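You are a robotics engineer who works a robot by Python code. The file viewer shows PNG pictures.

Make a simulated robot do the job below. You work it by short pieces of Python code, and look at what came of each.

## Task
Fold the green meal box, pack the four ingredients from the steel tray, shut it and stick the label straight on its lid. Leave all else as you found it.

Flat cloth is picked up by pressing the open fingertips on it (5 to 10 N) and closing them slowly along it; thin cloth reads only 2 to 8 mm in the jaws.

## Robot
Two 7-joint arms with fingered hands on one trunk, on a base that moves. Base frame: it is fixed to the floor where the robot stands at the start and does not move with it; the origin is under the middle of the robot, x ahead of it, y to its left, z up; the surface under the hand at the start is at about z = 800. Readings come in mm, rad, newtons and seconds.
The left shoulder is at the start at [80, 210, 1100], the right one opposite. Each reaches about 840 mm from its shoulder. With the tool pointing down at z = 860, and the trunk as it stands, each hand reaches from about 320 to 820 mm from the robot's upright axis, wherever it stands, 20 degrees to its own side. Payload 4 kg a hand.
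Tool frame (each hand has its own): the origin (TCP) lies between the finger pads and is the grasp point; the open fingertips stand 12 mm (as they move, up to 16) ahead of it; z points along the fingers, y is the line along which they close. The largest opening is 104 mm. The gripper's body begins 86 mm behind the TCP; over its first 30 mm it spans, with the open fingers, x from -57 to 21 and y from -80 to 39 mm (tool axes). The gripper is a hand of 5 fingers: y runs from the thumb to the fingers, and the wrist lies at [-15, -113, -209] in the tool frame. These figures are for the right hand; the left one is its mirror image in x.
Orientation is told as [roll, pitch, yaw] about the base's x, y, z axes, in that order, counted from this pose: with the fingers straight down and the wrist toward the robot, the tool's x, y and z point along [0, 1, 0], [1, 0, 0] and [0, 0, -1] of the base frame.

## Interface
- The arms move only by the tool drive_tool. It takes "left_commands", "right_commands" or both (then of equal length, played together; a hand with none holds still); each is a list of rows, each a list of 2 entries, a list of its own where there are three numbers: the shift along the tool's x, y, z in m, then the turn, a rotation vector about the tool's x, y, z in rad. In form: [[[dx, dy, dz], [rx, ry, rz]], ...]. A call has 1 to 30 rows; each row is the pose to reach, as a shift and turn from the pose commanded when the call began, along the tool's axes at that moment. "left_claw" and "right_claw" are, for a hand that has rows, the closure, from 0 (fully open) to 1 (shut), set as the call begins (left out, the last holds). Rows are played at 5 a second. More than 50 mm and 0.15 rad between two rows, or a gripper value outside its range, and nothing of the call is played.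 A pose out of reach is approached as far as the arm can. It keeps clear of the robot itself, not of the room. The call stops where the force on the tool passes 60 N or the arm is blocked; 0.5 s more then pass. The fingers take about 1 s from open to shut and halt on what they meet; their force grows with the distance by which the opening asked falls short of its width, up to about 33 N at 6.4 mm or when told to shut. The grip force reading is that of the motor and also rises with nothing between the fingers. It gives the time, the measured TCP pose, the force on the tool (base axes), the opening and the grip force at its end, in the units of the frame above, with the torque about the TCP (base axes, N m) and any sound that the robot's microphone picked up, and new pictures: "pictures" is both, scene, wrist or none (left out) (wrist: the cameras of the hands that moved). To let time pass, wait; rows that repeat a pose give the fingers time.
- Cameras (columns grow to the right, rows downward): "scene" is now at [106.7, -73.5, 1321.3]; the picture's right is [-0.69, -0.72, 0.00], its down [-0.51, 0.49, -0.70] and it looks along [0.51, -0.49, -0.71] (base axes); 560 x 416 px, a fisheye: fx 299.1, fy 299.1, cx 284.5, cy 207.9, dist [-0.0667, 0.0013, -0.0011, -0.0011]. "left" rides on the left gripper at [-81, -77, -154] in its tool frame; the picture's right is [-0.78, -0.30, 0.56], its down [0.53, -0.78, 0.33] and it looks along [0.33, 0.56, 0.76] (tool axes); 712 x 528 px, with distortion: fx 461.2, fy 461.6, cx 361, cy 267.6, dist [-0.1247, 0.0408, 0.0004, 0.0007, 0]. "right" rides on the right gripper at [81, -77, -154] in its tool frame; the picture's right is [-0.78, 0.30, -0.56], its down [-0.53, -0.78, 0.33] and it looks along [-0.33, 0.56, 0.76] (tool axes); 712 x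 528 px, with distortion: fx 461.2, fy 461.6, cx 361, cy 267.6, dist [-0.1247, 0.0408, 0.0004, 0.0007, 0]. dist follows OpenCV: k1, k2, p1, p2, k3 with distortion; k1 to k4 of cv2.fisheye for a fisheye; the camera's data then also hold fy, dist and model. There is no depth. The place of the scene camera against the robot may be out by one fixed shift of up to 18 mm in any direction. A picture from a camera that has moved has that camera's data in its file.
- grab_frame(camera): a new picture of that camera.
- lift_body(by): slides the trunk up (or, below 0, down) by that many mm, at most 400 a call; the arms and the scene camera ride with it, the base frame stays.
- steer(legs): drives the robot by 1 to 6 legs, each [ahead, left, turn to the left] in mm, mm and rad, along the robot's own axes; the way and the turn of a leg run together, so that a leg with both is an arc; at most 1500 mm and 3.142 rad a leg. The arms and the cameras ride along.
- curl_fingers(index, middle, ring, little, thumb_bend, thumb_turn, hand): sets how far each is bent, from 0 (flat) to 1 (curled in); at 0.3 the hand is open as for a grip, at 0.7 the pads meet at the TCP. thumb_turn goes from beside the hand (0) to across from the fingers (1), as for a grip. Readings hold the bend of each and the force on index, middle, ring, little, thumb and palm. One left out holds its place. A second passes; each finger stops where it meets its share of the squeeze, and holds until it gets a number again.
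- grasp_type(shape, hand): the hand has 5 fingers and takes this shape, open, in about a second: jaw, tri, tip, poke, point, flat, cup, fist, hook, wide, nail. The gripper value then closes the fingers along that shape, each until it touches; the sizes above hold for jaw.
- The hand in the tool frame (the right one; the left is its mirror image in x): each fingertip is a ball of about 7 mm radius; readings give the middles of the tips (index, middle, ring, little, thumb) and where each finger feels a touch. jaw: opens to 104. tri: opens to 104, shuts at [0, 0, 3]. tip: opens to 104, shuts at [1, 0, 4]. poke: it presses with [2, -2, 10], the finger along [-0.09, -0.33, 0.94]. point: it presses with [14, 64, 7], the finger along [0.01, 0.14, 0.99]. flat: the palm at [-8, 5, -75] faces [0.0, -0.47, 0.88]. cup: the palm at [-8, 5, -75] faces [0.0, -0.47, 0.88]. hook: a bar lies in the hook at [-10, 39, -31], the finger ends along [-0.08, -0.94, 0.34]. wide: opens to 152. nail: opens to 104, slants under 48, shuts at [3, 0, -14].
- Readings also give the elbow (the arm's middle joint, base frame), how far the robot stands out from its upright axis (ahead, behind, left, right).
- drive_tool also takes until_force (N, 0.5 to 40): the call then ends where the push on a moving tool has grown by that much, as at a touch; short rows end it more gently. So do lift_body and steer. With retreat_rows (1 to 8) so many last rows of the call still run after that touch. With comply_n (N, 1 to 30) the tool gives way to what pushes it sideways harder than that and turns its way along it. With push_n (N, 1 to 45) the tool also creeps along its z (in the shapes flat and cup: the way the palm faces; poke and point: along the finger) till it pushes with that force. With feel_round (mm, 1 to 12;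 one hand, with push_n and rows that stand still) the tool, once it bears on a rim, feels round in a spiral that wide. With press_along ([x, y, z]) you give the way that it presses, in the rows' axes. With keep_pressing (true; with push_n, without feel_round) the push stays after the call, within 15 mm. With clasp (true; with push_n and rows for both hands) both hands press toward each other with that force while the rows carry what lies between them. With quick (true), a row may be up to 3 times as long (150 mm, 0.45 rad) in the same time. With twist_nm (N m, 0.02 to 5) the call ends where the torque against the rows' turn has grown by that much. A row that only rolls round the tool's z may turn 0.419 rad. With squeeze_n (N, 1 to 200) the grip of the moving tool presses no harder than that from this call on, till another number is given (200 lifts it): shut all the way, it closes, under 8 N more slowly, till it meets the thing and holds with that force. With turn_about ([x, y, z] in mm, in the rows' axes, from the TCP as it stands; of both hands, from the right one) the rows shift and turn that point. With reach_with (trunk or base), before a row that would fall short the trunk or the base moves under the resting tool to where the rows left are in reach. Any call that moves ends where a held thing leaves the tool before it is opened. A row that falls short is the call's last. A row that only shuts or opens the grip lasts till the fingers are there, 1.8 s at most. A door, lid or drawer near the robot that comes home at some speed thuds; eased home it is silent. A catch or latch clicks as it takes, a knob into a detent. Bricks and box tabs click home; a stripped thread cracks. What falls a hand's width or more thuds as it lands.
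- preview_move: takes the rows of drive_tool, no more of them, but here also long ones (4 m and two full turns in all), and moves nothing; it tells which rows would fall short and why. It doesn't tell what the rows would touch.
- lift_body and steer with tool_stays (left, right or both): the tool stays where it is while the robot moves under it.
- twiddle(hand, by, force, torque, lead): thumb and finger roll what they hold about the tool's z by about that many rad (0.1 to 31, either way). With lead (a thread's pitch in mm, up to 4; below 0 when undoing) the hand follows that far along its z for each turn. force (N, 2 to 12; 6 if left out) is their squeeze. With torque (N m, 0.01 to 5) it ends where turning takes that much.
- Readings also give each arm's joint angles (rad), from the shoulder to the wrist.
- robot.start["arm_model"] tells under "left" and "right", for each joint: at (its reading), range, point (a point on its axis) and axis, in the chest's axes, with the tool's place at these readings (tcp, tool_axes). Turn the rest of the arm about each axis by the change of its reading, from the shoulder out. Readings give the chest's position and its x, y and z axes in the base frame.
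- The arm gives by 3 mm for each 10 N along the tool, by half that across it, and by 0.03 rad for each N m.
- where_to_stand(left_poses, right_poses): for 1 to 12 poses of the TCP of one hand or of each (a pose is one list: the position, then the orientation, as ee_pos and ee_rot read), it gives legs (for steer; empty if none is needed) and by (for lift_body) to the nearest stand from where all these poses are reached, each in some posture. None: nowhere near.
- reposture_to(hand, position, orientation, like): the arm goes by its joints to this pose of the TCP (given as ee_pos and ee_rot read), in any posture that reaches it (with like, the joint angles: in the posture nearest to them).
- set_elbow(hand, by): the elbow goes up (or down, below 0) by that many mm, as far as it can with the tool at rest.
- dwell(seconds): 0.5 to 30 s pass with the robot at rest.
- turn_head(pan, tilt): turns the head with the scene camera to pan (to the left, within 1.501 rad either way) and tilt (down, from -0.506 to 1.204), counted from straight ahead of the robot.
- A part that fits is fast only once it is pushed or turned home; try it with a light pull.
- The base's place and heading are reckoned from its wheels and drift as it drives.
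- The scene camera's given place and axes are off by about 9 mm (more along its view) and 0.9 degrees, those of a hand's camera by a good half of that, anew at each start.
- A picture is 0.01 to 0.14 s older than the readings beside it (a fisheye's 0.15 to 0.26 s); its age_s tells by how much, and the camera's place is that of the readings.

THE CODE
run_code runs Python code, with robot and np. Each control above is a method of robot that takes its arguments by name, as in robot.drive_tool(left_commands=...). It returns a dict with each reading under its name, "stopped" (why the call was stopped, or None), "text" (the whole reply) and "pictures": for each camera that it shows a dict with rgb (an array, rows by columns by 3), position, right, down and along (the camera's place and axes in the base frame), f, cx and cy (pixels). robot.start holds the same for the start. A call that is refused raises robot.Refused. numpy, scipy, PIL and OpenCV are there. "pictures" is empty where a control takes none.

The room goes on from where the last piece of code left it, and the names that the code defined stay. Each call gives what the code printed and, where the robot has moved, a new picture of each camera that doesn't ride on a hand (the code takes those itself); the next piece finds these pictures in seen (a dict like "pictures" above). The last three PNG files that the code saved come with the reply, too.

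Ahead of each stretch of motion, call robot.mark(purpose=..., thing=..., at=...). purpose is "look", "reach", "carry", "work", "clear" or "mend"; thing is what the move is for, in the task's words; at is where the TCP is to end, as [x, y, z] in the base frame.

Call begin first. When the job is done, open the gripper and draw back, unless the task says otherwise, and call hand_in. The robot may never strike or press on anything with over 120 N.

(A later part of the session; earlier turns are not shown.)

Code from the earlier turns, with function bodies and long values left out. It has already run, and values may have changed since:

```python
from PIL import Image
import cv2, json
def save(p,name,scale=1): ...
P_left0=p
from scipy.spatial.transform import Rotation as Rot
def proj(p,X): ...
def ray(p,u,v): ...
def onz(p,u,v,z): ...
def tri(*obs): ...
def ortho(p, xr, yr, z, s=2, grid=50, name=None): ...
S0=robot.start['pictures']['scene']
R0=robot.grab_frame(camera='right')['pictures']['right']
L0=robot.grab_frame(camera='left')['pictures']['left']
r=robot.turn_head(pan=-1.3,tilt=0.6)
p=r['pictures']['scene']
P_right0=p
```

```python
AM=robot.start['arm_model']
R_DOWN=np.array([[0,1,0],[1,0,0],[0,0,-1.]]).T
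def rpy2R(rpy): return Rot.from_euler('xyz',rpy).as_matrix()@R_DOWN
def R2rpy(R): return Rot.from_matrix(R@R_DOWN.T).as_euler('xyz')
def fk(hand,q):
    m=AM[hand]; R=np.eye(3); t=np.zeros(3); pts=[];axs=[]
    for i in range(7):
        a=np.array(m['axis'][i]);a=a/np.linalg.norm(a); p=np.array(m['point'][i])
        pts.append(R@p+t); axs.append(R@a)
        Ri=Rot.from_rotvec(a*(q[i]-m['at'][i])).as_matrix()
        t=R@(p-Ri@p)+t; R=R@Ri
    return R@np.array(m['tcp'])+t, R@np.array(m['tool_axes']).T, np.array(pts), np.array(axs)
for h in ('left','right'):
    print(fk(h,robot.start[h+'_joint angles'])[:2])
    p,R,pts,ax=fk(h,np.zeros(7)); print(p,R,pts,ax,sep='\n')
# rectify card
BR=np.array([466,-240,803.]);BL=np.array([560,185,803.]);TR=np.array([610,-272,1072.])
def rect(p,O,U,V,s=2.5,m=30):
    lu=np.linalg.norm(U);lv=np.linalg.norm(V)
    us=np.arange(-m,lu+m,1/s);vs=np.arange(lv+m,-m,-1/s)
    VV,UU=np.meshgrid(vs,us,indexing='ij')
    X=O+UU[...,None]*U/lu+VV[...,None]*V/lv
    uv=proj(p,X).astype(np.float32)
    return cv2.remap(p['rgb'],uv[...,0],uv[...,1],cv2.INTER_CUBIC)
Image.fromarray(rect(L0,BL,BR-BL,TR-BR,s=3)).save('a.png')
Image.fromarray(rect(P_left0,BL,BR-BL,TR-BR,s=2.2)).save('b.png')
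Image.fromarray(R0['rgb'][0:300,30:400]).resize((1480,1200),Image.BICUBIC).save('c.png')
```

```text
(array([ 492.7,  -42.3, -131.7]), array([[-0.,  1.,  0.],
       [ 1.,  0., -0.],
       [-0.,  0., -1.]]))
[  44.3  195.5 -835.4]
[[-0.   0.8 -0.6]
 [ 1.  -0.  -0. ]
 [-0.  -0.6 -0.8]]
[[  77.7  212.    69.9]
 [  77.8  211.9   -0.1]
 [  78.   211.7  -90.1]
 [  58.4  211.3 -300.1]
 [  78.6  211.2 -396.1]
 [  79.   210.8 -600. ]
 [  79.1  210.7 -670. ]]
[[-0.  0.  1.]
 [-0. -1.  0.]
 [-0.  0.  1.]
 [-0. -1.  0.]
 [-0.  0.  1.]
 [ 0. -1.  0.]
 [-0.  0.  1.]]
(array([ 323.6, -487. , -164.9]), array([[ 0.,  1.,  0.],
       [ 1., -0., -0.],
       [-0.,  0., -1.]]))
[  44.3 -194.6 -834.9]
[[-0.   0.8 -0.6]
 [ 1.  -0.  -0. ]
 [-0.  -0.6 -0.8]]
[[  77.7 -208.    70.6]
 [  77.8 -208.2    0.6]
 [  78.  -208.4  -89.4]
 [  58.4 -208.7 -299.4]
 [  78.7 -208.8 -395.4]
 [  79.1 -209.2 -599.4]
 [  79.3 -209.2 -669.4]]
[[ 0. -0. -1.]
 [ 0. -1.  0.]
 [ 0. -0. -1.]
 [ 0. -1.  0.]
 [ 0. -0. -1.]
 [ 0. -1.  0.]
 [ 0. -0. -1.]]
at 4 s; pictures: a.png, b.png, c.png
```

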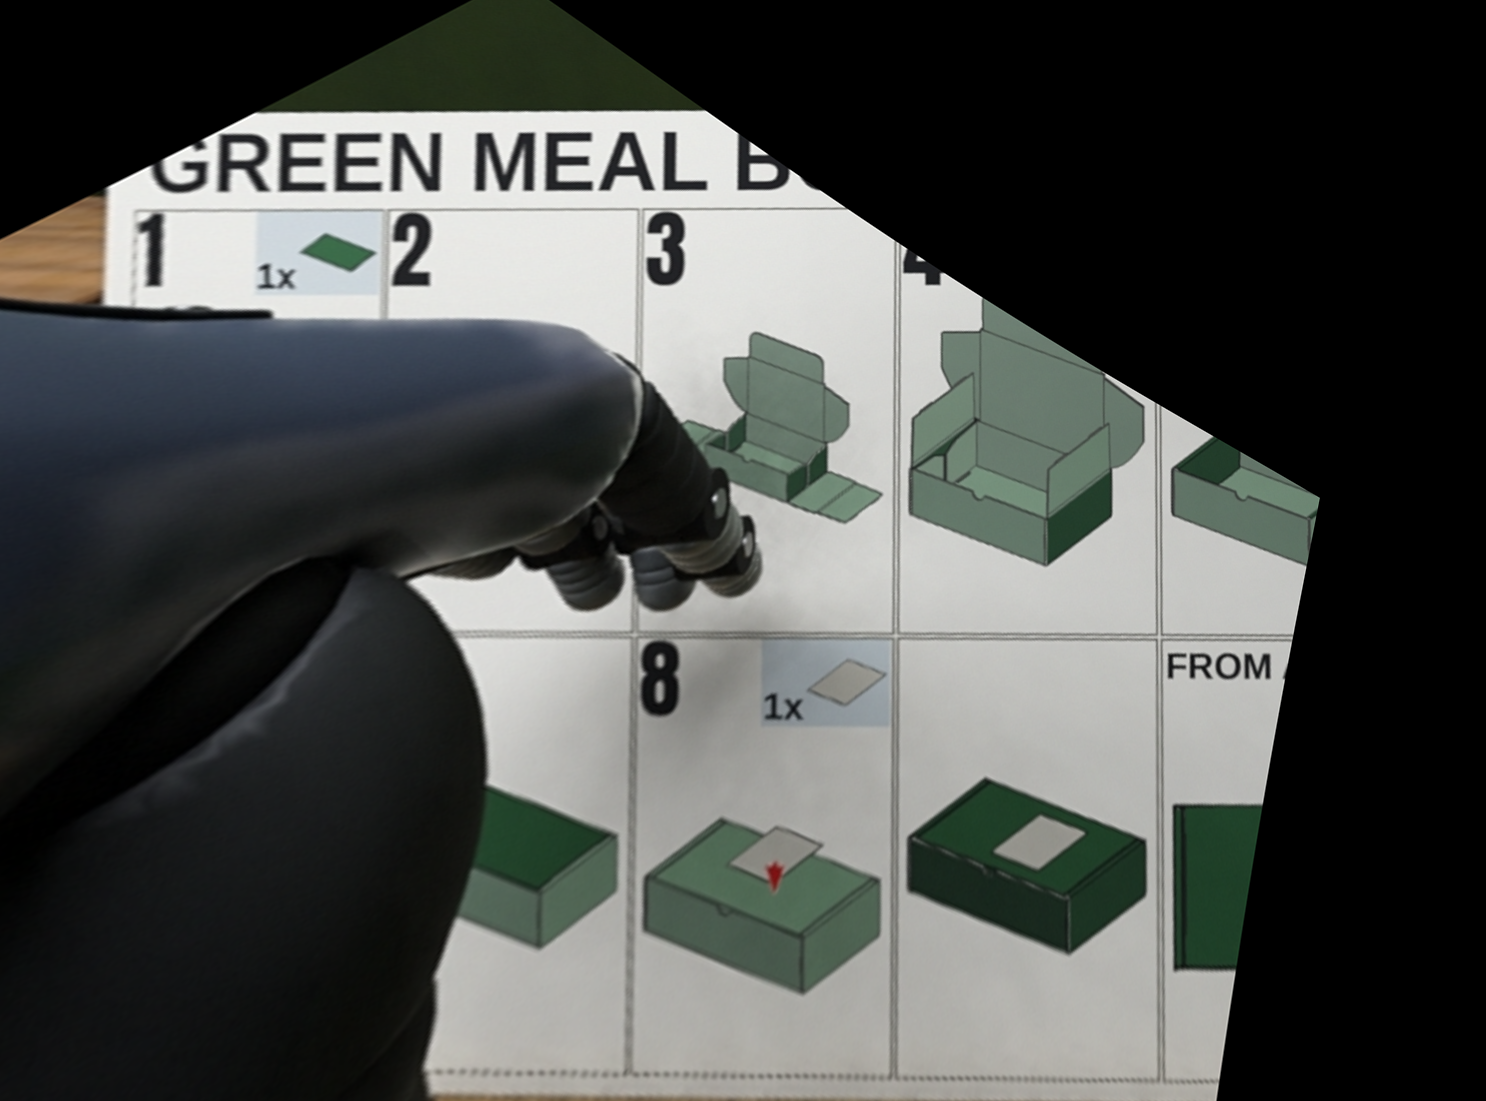

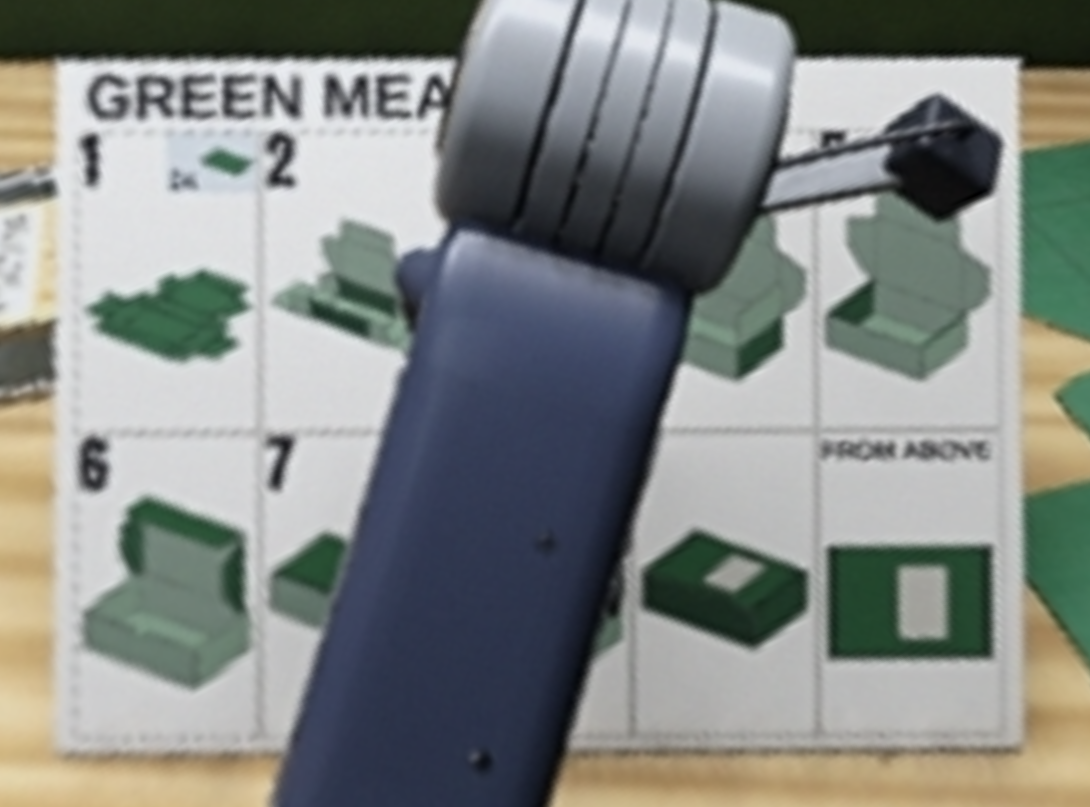

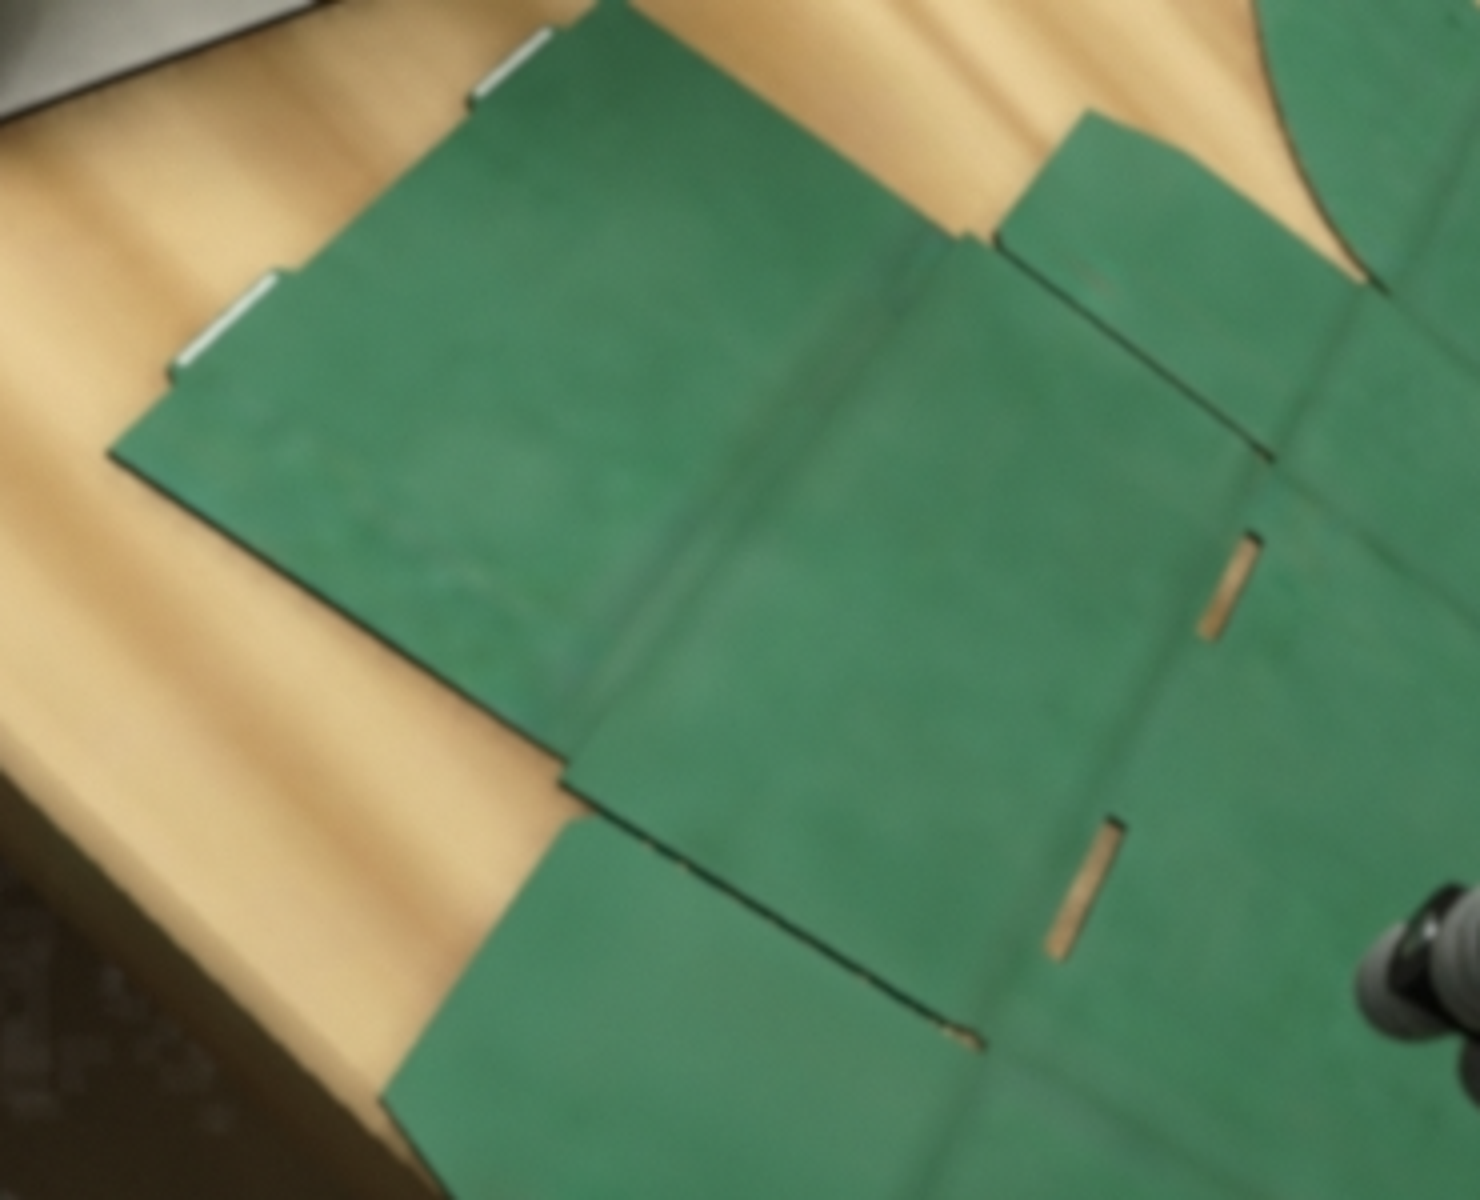

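```python
from scipy.spatial.transform import Slerp
np.set_printoptions(precision=2,suppress=True,linewidth=170)
ST={}
def upd(r):
    for k,v in r.items():
        if k not in('pictures','text'): ST[k]=v
    return r
upd(robot.start)
def pose(h): return np.array(ST[h+'_ee_pos'],float), rpy2R(ST[h+'_ee_rot'])
def Rz(d): return Rot.from_euler('z',d,degrees=True).as_matrix()
def Ry(d): return Rot.from_euler('y',d,degrees=True).as_matrix()
def Rx(d): return Rot.from_euler('x',d,degrees=True).as_matrix()
def ori(yaw=0,pitch=0,roll=0):
    # pitch>0: fingers lean forward (away from the wrist); roll>0: fingertips lean to the hand's left; then yaw
    return Rz(yaw)@Ry(-pitch)@Rx(roll)@R_DOWN
def dense(wps,v,w,smooth=0.6):
    # wps: list of (p,R); returns fine samples at constant 'time'
    ts=[0]
    for a,b in zip(wps[:-1],wps[1:]):
        ts.append(ts[-1]+max(np.linalg.norm(b[0]-a[0])/v,Rot.from_matrix(a[1].T@b[1]).magnitude()/w,1e-3))
    return np.array(ts)
def sample(wps,v=40,w=0.12,n=None,blend=0.7,ease=True):
    wps=[(np.array(p,float),R) for p,R in wps]
    ts=dense(wps,v,w);T=ts[-1]
    if n is None: n=max(1,int(np.ceil(T+(1 if ease and T>1.5 else 0))))
    P=np.array([p for p,R in wps]); sl=Slerp(ts,Rot.from_matrix([R for p,R in wps]))
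    wt=np.ones(n)
    if ease and n>2: wt[0]=wt[-1]=0.5
    tt=np.cumsum(wt)/wt.sum()*T
    out=[]
    for t in tt:
        t=min(t,T); b=min(blend,t,T-t); us=np.clip(t+np.linspace(-b,b,7),0,T)
        out.append((np.array([np.interp(us,ts,P[:,k]).mean() for k in range(3)]),sl(us).mean().as_matrix()))
    return out
def torows(base,seq):
    p0,R0_=base
    return [[(R0_.T@(p-p0)/1000).tolist(),Rot.from_matrix(R0_.T@R).as_rotvec().tolist()] for p,R in seq]
CMD={'left':None,'right':None}
def cur(h): return CMD[h] if CMD[h] is not None else pose(h)
def brief(r,hs=('left','right')):
    print('t',r['time_s'],'stopped',r['stopped'])
    for h in hs:
        print(' ',h,'p',np.array(r[h+'_ee_pos']),'rpy°',np.degrees(r[h+'_ee_rot']).round(1),'F',r[h+'_force'],'T',r[h+'_wrist_torque'],'open',r[h+'_opening'],'ff',r[h+'_finger forces'],'elb',r[h+'_elbow'])
    known=('time_s','left_','right_','trunk travel','robot x','stands out','chest','head pan')
    for l in r['text'].split('\n'):
        if l.strip() and (not l.startswith(known) or 'touch' in l or 'mean' in l): print('  |',l)
def plan(L=None,R=None,v=40,w=0.12,n=None,blend=0.7,ease=True,hold=0):
    seq={}
    for h,wp in(('left',L),('right',R)):
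        if wp is not None: seq[h]=sample([cur(h)]+list(wp),v,w,n,blend,ease)
    m=max(len(s) for s in seq.values())
    for h,wp in(('left',L),('right',R)):
        if wp is not None:
            if len(seq[h])<m: seq[h]=sample([cur(h)]+list(wp),v,w,m,blend,ease)
            seq[h]=seq[h]+[seq[h][-1]]*hold
    return seq
def preview(seq):
    r=robot.preview_move(**{h+'_commands':torows(cur(h),s) for h,s in seq.items()}); print(r['text'] if isinstance(r,dict) else r)
def play(seq,lc=None,rc=None,show=True,**kw):
    a={h+'_commands':torows(cur(h),s) for h,s in seq.items()}
    if lc is not None:a['left_claw']=lc
    if rc is not None:a['right_claw']=rc
    r=upd(robot.drive_tool(**a,**kw))
    for h,s in seq.items():
        e=np.linalg.norm(pose(h)[0]-s[-1][0])
        CMD[h]=s[-1] if (r['stopped'] is None and 'push_n' not in kw and 'comply_n' not in kw and e<8) else None
        if e>3: print('  !',h,'off by',(pose(h)[0]-s[-1][0]).round(1))
    if show: brief(r,tuple(seq.keys()))
    return r
def go(L=None,R=None,v=40,w=0.12,n=None,blend=0.7,ease=True,hold=0,**kw):
    return play(plan(L,R,v,w,n,blend,ease,hold),**kw)
def resync(): CMD['left']=CMD['right']=None
robot.mark(purpose="reach", thing="green meal box", at=[420,-700,1080])
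r=upd(robot.lift_body(by=150)); brief(r); resync()
seq=plan(L=[((400,150,1080),ori(-30))],R=[((480,-100,1080),ori(45))])
preview(seq)
```

```text
t 6.4 stopped None
  left p [ 496.6  -46.  1115.6] rpy° [-0.1  0.1 -0.1] F [-0.1, 0.2, 0.6] T [-0.01, 0.0, 0.01] open 103.7 ff [0.0, 0.1, 0.0, 0.1, 0.1, 0.0] elb [277.3, 75.6, 1061.6]
  right p [ 328.  -490.6 1081.6] rpy° [0.  0.2 0. ] F [-0.1, 0.2, -0.2] T [0.01, 0.02, -0.01] open 103.6 ff [0.1, 0.0, 0.0, 0.0, 0.1, 0.1] elb [94.9, -416.5, 1030.1]
every row is in reach
left fingertips at the last pose, as now bent (base frame): [[446.0, 117.0, 1078.0], [455.0, 131.0, 1077.0], [465.0, 146.0, 1081.0], [470.0, 160.0, 1100.0], [348.0, 181.0, 1079.0]]
right fingertips at the last pose, as now bent (base frame): [[515.0, -53.0, 1079.0], [528.0, -65.0, 1078.0], [540.0, -77.0, 1082.0], [549.0, -89.0, 1101.0], [437.0, -140.0, 1079.0]]
at 6 s; pictures: scene
```

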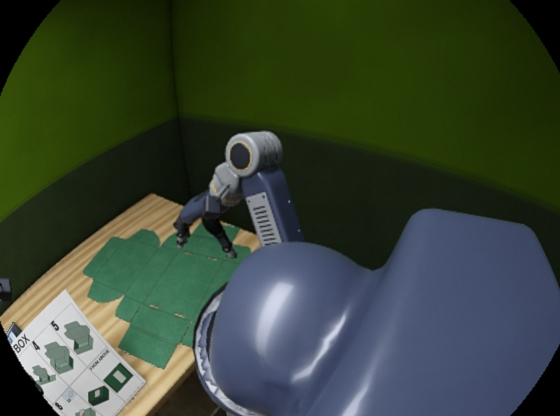

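```python
def cams(*cs): return [robot.grab_frame(camera=c)['pictures'][c] for c in cs]
S1,L1,R1=cams('scene','left','right')
VIEWS=[('scene',S0,None),('scene',P_left0,None),('scene',P_right0,None),('scene',S1,None)]
print('corner',tri((P_right0,353/2,176/2),(S1,177,119)))
r=play(seq)
L2,R2=cams('left','right')
save(L1,'a.png',1.5);save(R1,'b.png',1.5);save(R2,'c.png',1.5)
```

```text
corner (array([  864.51, -1193.01,  1121.46]), [6.786298070986088, 6.78629807098607])
  ! right off by [-1.4  3.   4.6]
t 9.9 stopped None
  left p [ 399.7  151.3 1081.2] rpy° [ -0.1   0.1 -29.9] F [0.0, -0.7, -0.2] T [0.0, -0.01, 0.01] open 103.7 ff [0.1, 0.0, 0.0, 0.0, 0.0, 0.1] elb [225.3, -34.2, 1156.8]
  right p [ 478.6  -97.  1084.6] rpy° [-0.3 -0.1 44.8] F [-0.4, -1.1, 0.0] T [0.01, -0.02, 0.01] open 103.6 ff [0.0, 0.0, 0.0, 0.1, 0.1, 0.0] elb [277.3, -392.8, 1118.3]
  | left joints allow a turn about the tool's z of: [0.698, -3.316]
  | right joints allow a turn about the tool's z of: [2.967, -2.967]
at 10 s; pictures: scene, a.png, b.png, c.png
```

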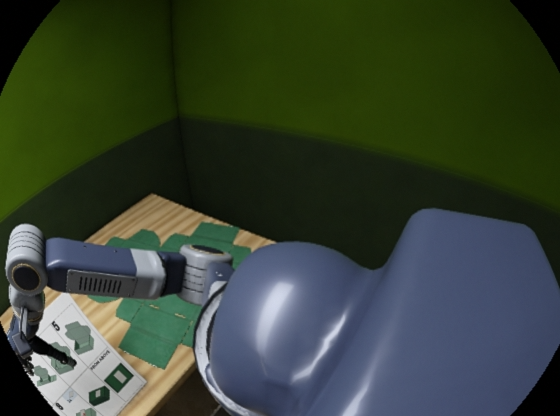

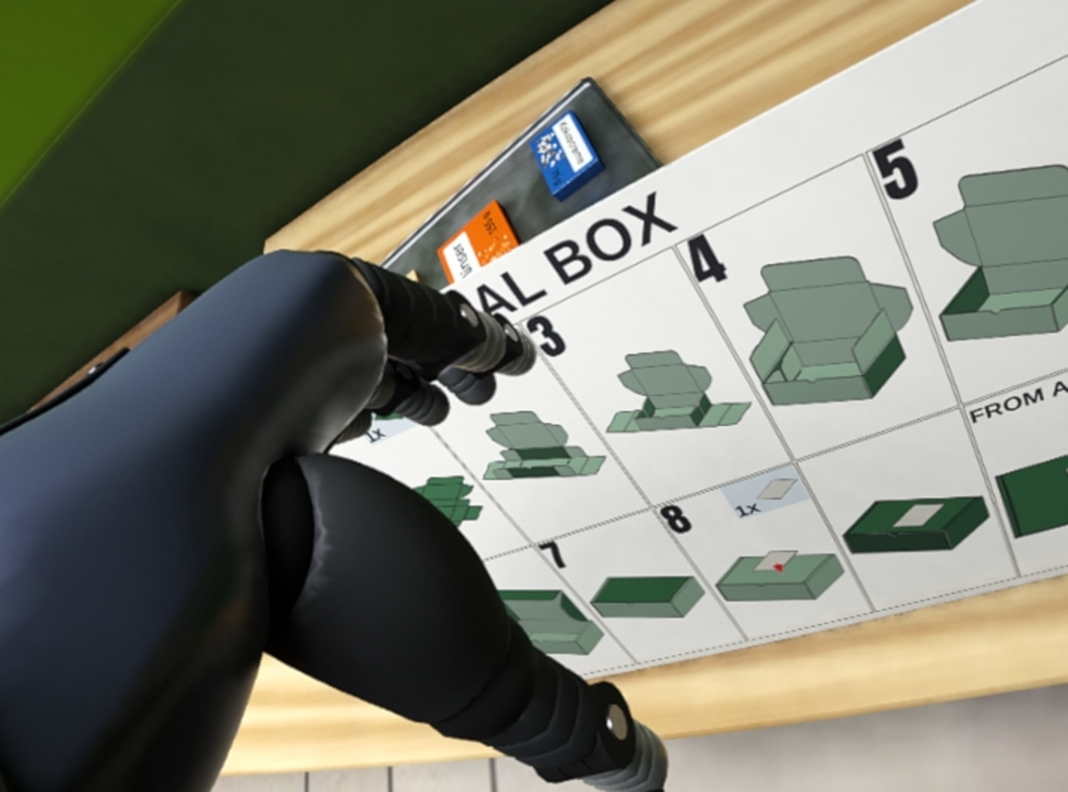

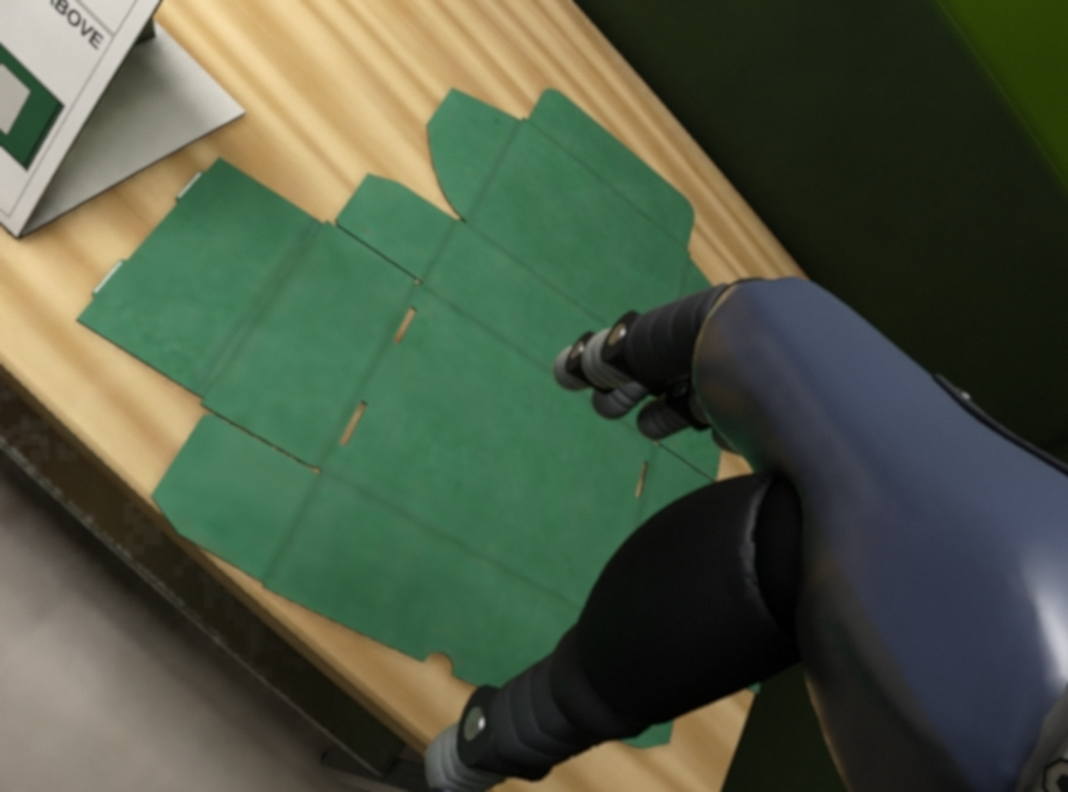

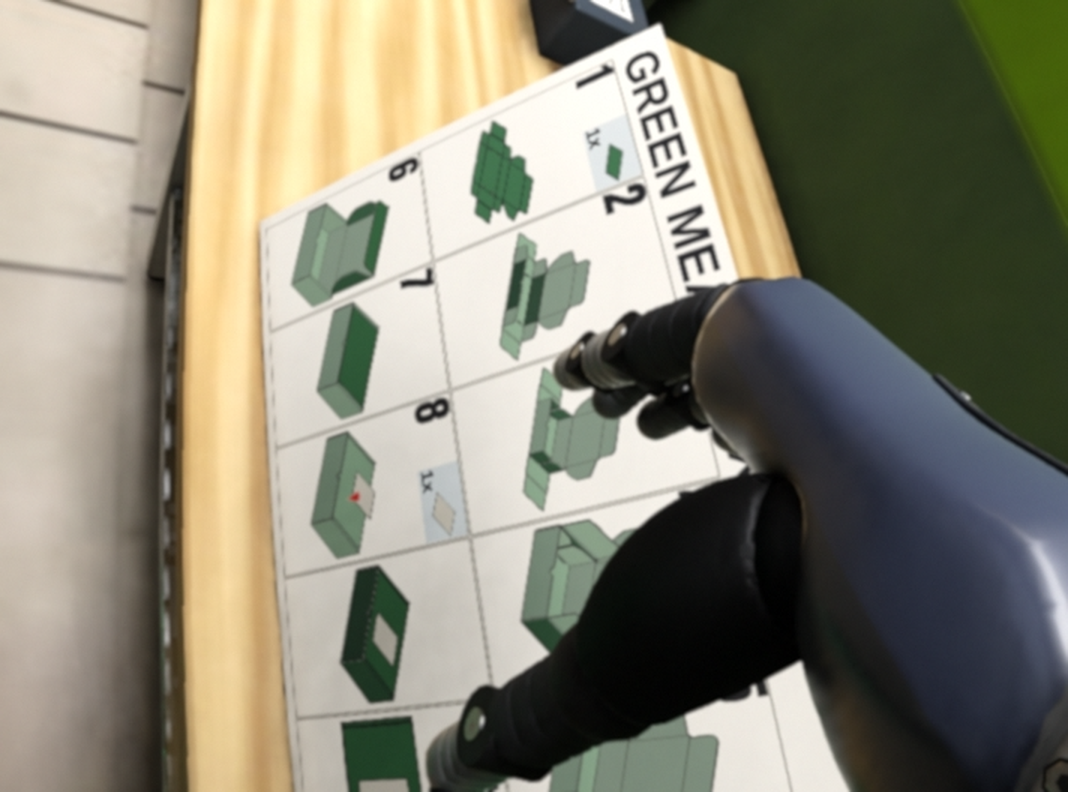

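```python
def crop(p,u,v,w=40,h=None,s=8,gain=1.0,marks=None,step=10):
    h=h or w
    rgb=p['rgb'] if isinstance(p,dict) else p
    u0=int(u-w);v0=int(v-h)
    M=np.array([[s,0,-s*u0+ (s-1)/2*0],[0,s,-s*v0]],float)
    im=cv2.warpAffine(rgb,M,(int(2*w*s),int(2*h*s)),flags=cv2.INTER_CUBIC)
    im=np.clip(im.astype(float)*gain,0,255).astype(np.uint8)
    for x in range((u0//step+1)*step,u0+2*w,step):
        cv2.line(im,(int((x-u0)*s),0),(int((x-u0)*s),8),(255,0,0),1); cv2.putText(im,str(x),(int((x-u0)*s)-10,20),0,0.4,(255,60,60),1)
    for y in range((v0//step+1)*step,v0+2*h,step):
        cv2.line(im,(0,int((y-v0)*s)),(8,int((y-v0)*s)),(255,0,0),1); cv2.putText(im,str(y),(10,int((y-v0)*s)+4),0,0.4,(255,60,60),1)
    if marks is not None:
        for m in marks: cv2.drawMarker(im,(int(round((m[0]-u0)*s)),int(round((m[1]-v0)*s))),(255,0,255),0,9,1)
    return im
def sv(im,name): Image.fromarray(im).save(name)
sv(np.hstack([crop(P_right0,170,140,70,80,4,2.0),crop(S1,170,160,70,80,4,2.0)]),'a.png')
print(S1['position'],S1['along'],P_right0['position'],P_right0['along'])
sv(rect(R2,BL,BR-BL,TR-BR,s=3),'b.png')
sv(rect(L1,BL,BR-BL,TR-BR,s=3),'c.png')
```

```text
[  63.6 -112.4 1491.4] [ 0.22 -0.79 -0.57] [  63.  -112.  1342.1] [ 0.22 -0.79 -0.57]
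at 10 s; pictures: a.png, b.png, c.png
```

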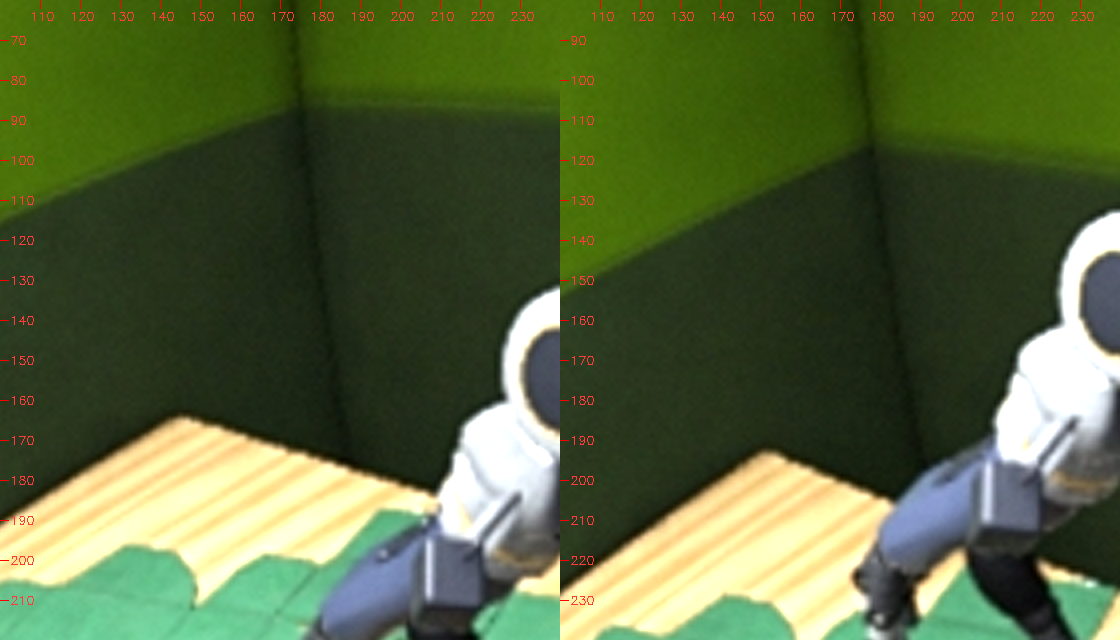

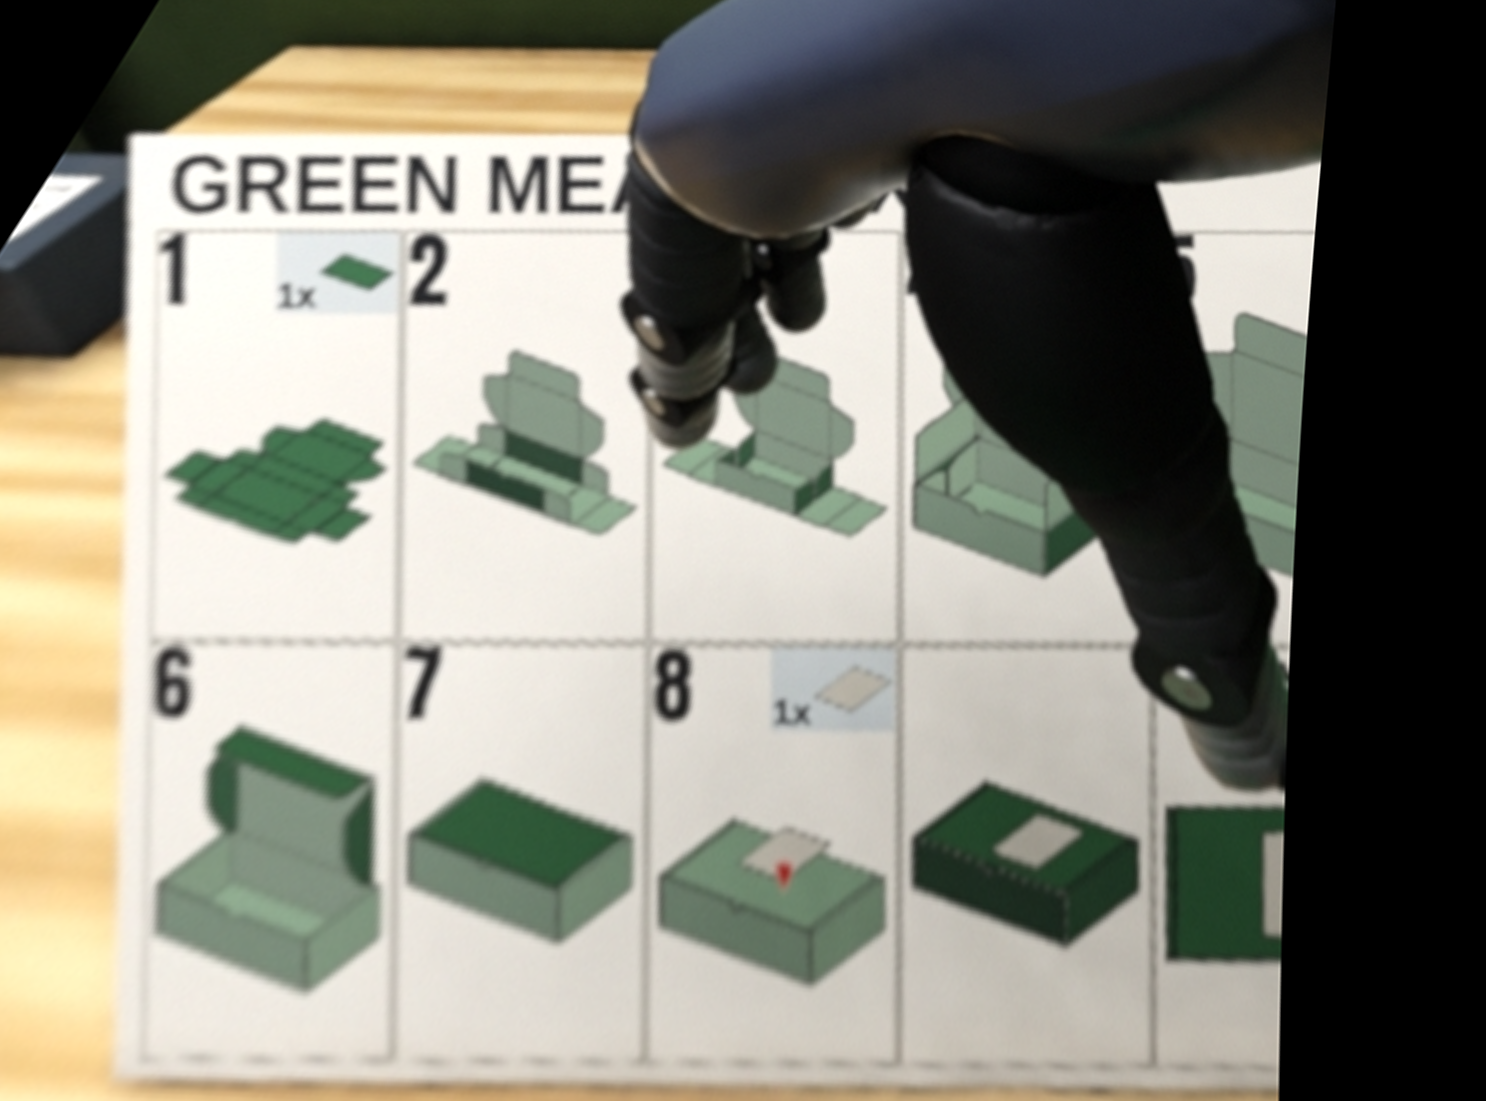

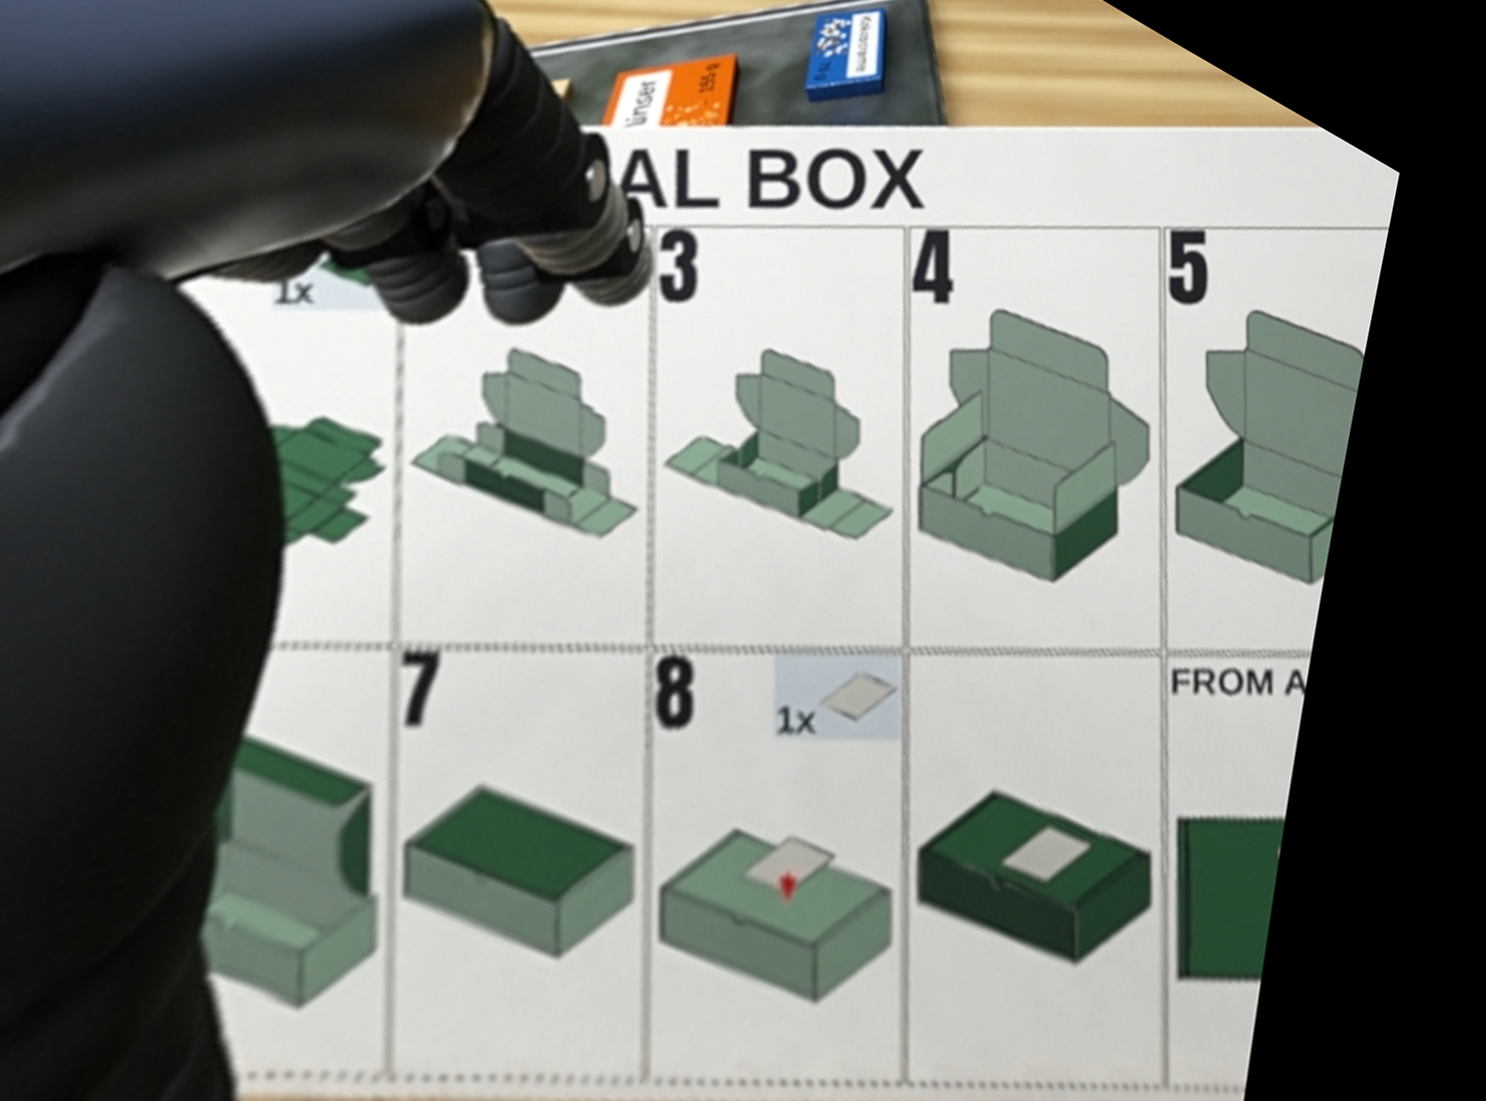

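```python
C=tri((P_right0,175,86.5),(S1,178,116.5));print(C)
print(tri((P_right0,145.5,164),(S1,151.5,193)))
z=C[0][2]
print([onz(P_right0,u,v,z) for u,v in((300,96),(450,126),(110,110.5))])
print([onz(S1,u,v,z) for u,v in((230,123),(110,145),(400,153))])
print(ST['stands out'],ST['left_joint angles'],ST['right_joint angles'],ST['chest position'])
```

```text
(array([  886.73, -1222.94,  1123.3 ]), [0.6375953771028608, 0.6375953771029592])
(array([ 943.08, -995.09,  829.25]), [1.9623910858239422, 1.962391085824066])
[array([  271.4, -1053.9,  1123.3]), array([-207.79, -961.38, 1123.3 ]), array([ 969.9 , -875.87, 1123.3 ])]
[array([  578.27, -1151.34,  1123.3 ]), array([1013.04, -874.43, 1123.3 ]), array([  -76.36, -1041.8 ,  1123.3 ])]
[560.0, 270.0, 299.0, 471.0] [-0.969, 1.271, 1.215, 2.224, -0.813, -2.019, -1.388] [0.689, 1.143, -1.03, 1.852, 1.14, -1.529, 0.127] [3.8, -1.2, 1252.4]
at 10 s; pictures: none, as the robot has not moved
```

```python
robot.mark(purpose="reach", thing="green meal box", at=[421,-663,1085])
r=upd(robot.steer(legs=[[-5,-500,np.radians(-8)]])); brief(r); resync()
print(r['robot x, y, heading'],r['stands out'])
robot.mark(purpose="look", thing="green meal box", at=[421,-663,1085])
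r=upd(robot.turn_head(pan=0.0,tilt=0.95))
S3,L3,R3=cams('scene','left','right')
save(L3,'a.png',1.5);save(R3,'b.png',1.5);save(S3,'c.png',2)
```

```text
t 13.5 stopped None
  left p [ 372.5 -410.2 1080.7] rpy° [  0.    0.1 -38.3] F [0.0, 0.3, 0.2] T [0.03, 0.0, 0.0] open 103.7 ff [0.0, 0.1, 0.0, 0.0, 0.1, 0.0] elb [173.7, -572.0, 1158.1]
  right p [ 415.8 -667.6 1083.2] rpy° [-0.2 -0.1 36.5] F [0.5, 0.2, -0.2] T [0.02, -0.05, 0.01] open 103.6 ff [0.0, 0.0, 0.0, 0.1, 0.0, 0.0] elb [172.0, -932.3, 1119.5]
[-44.6, -501.5, -0.148] [560.0, 270.0, 298.0, 472.0]
at 15 s; pictures: scene, a.png, b.png, c.png
```

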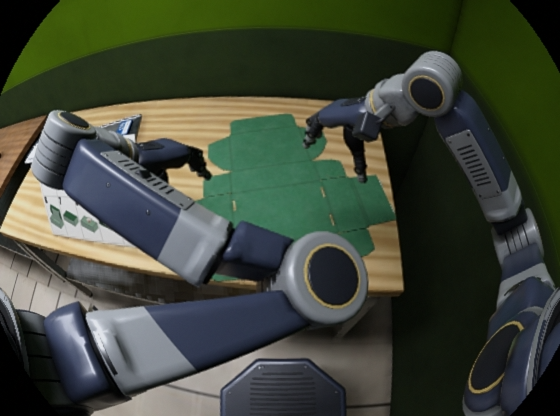

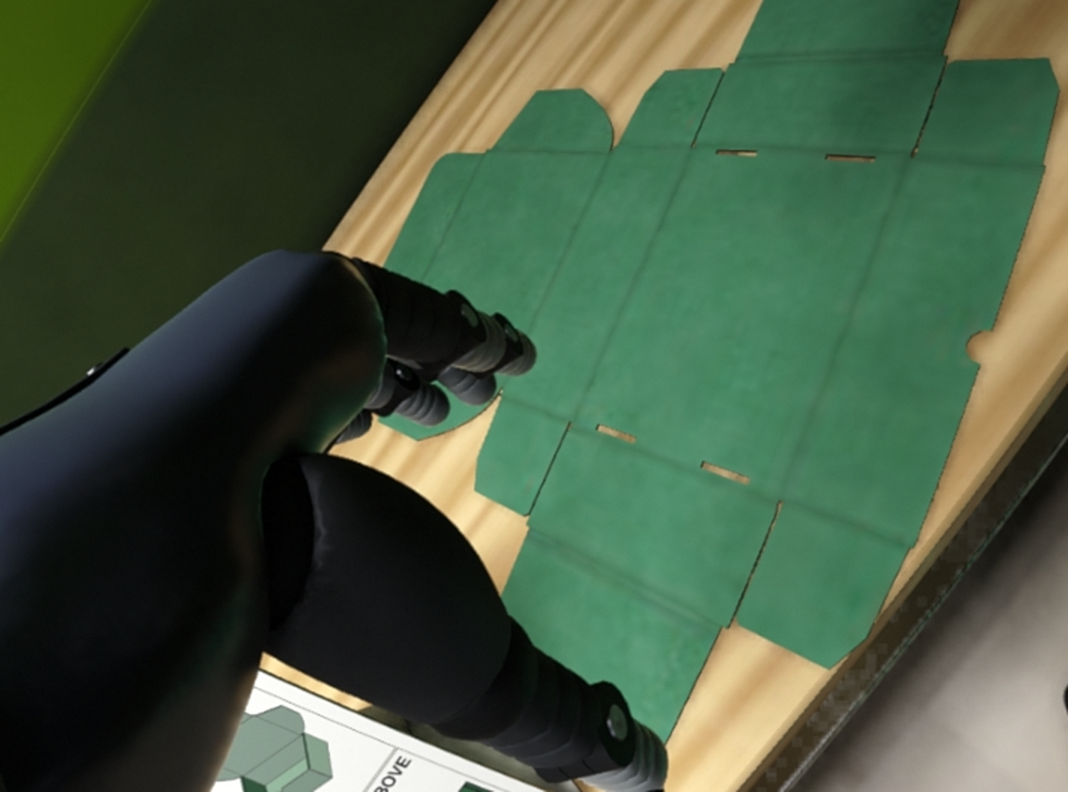

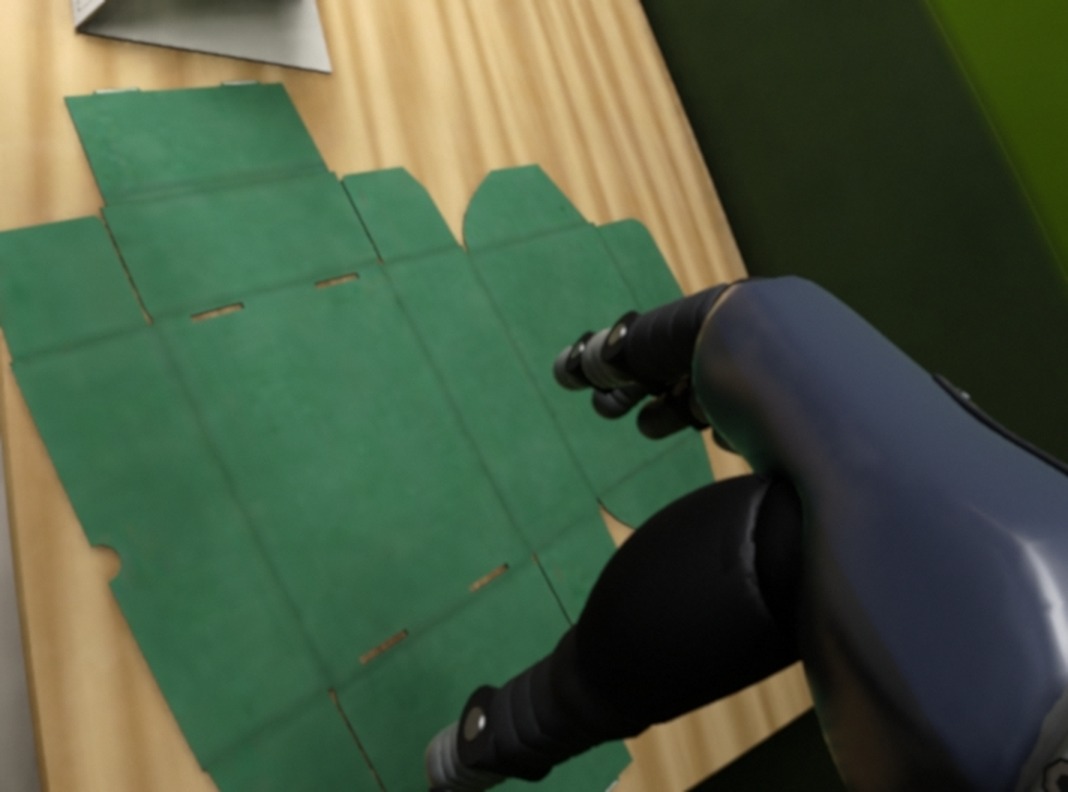

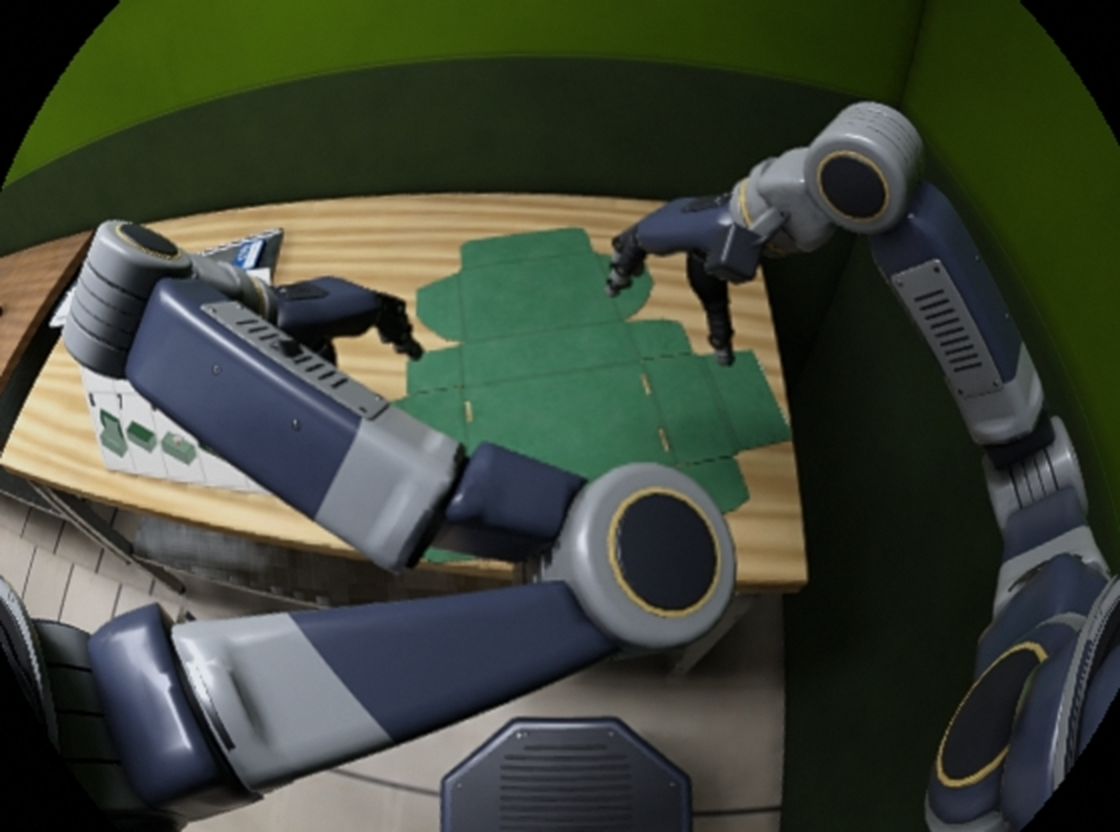

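```python
print('wall foot',onz(S3,783/2,600/2,0),onz(S3,780/2,825/2,0))
print('base front',onz(S3,565/2,718/2,300),onz(S3,565/2,718/2,200))
ortho(L3,(250,1000),(-950,-200),802,s=1.5,name='a.png')
ortho(R3,(250,1000),(-950,-200),802,s=1.5,name='b.png')
ortho(S3,(250,1000),(-950,-200),802,s=1.5,name='c.png');
```

```text
wall foot [  429.12 -1144.36     0.  ] [ -180.17 -1001.45     0.  ]
base front [ 199.03 -529.77  300.  ] [ 209.44 -530.54  200.  ]
at 15 s; pictures: a.png, b.png, c.png
```

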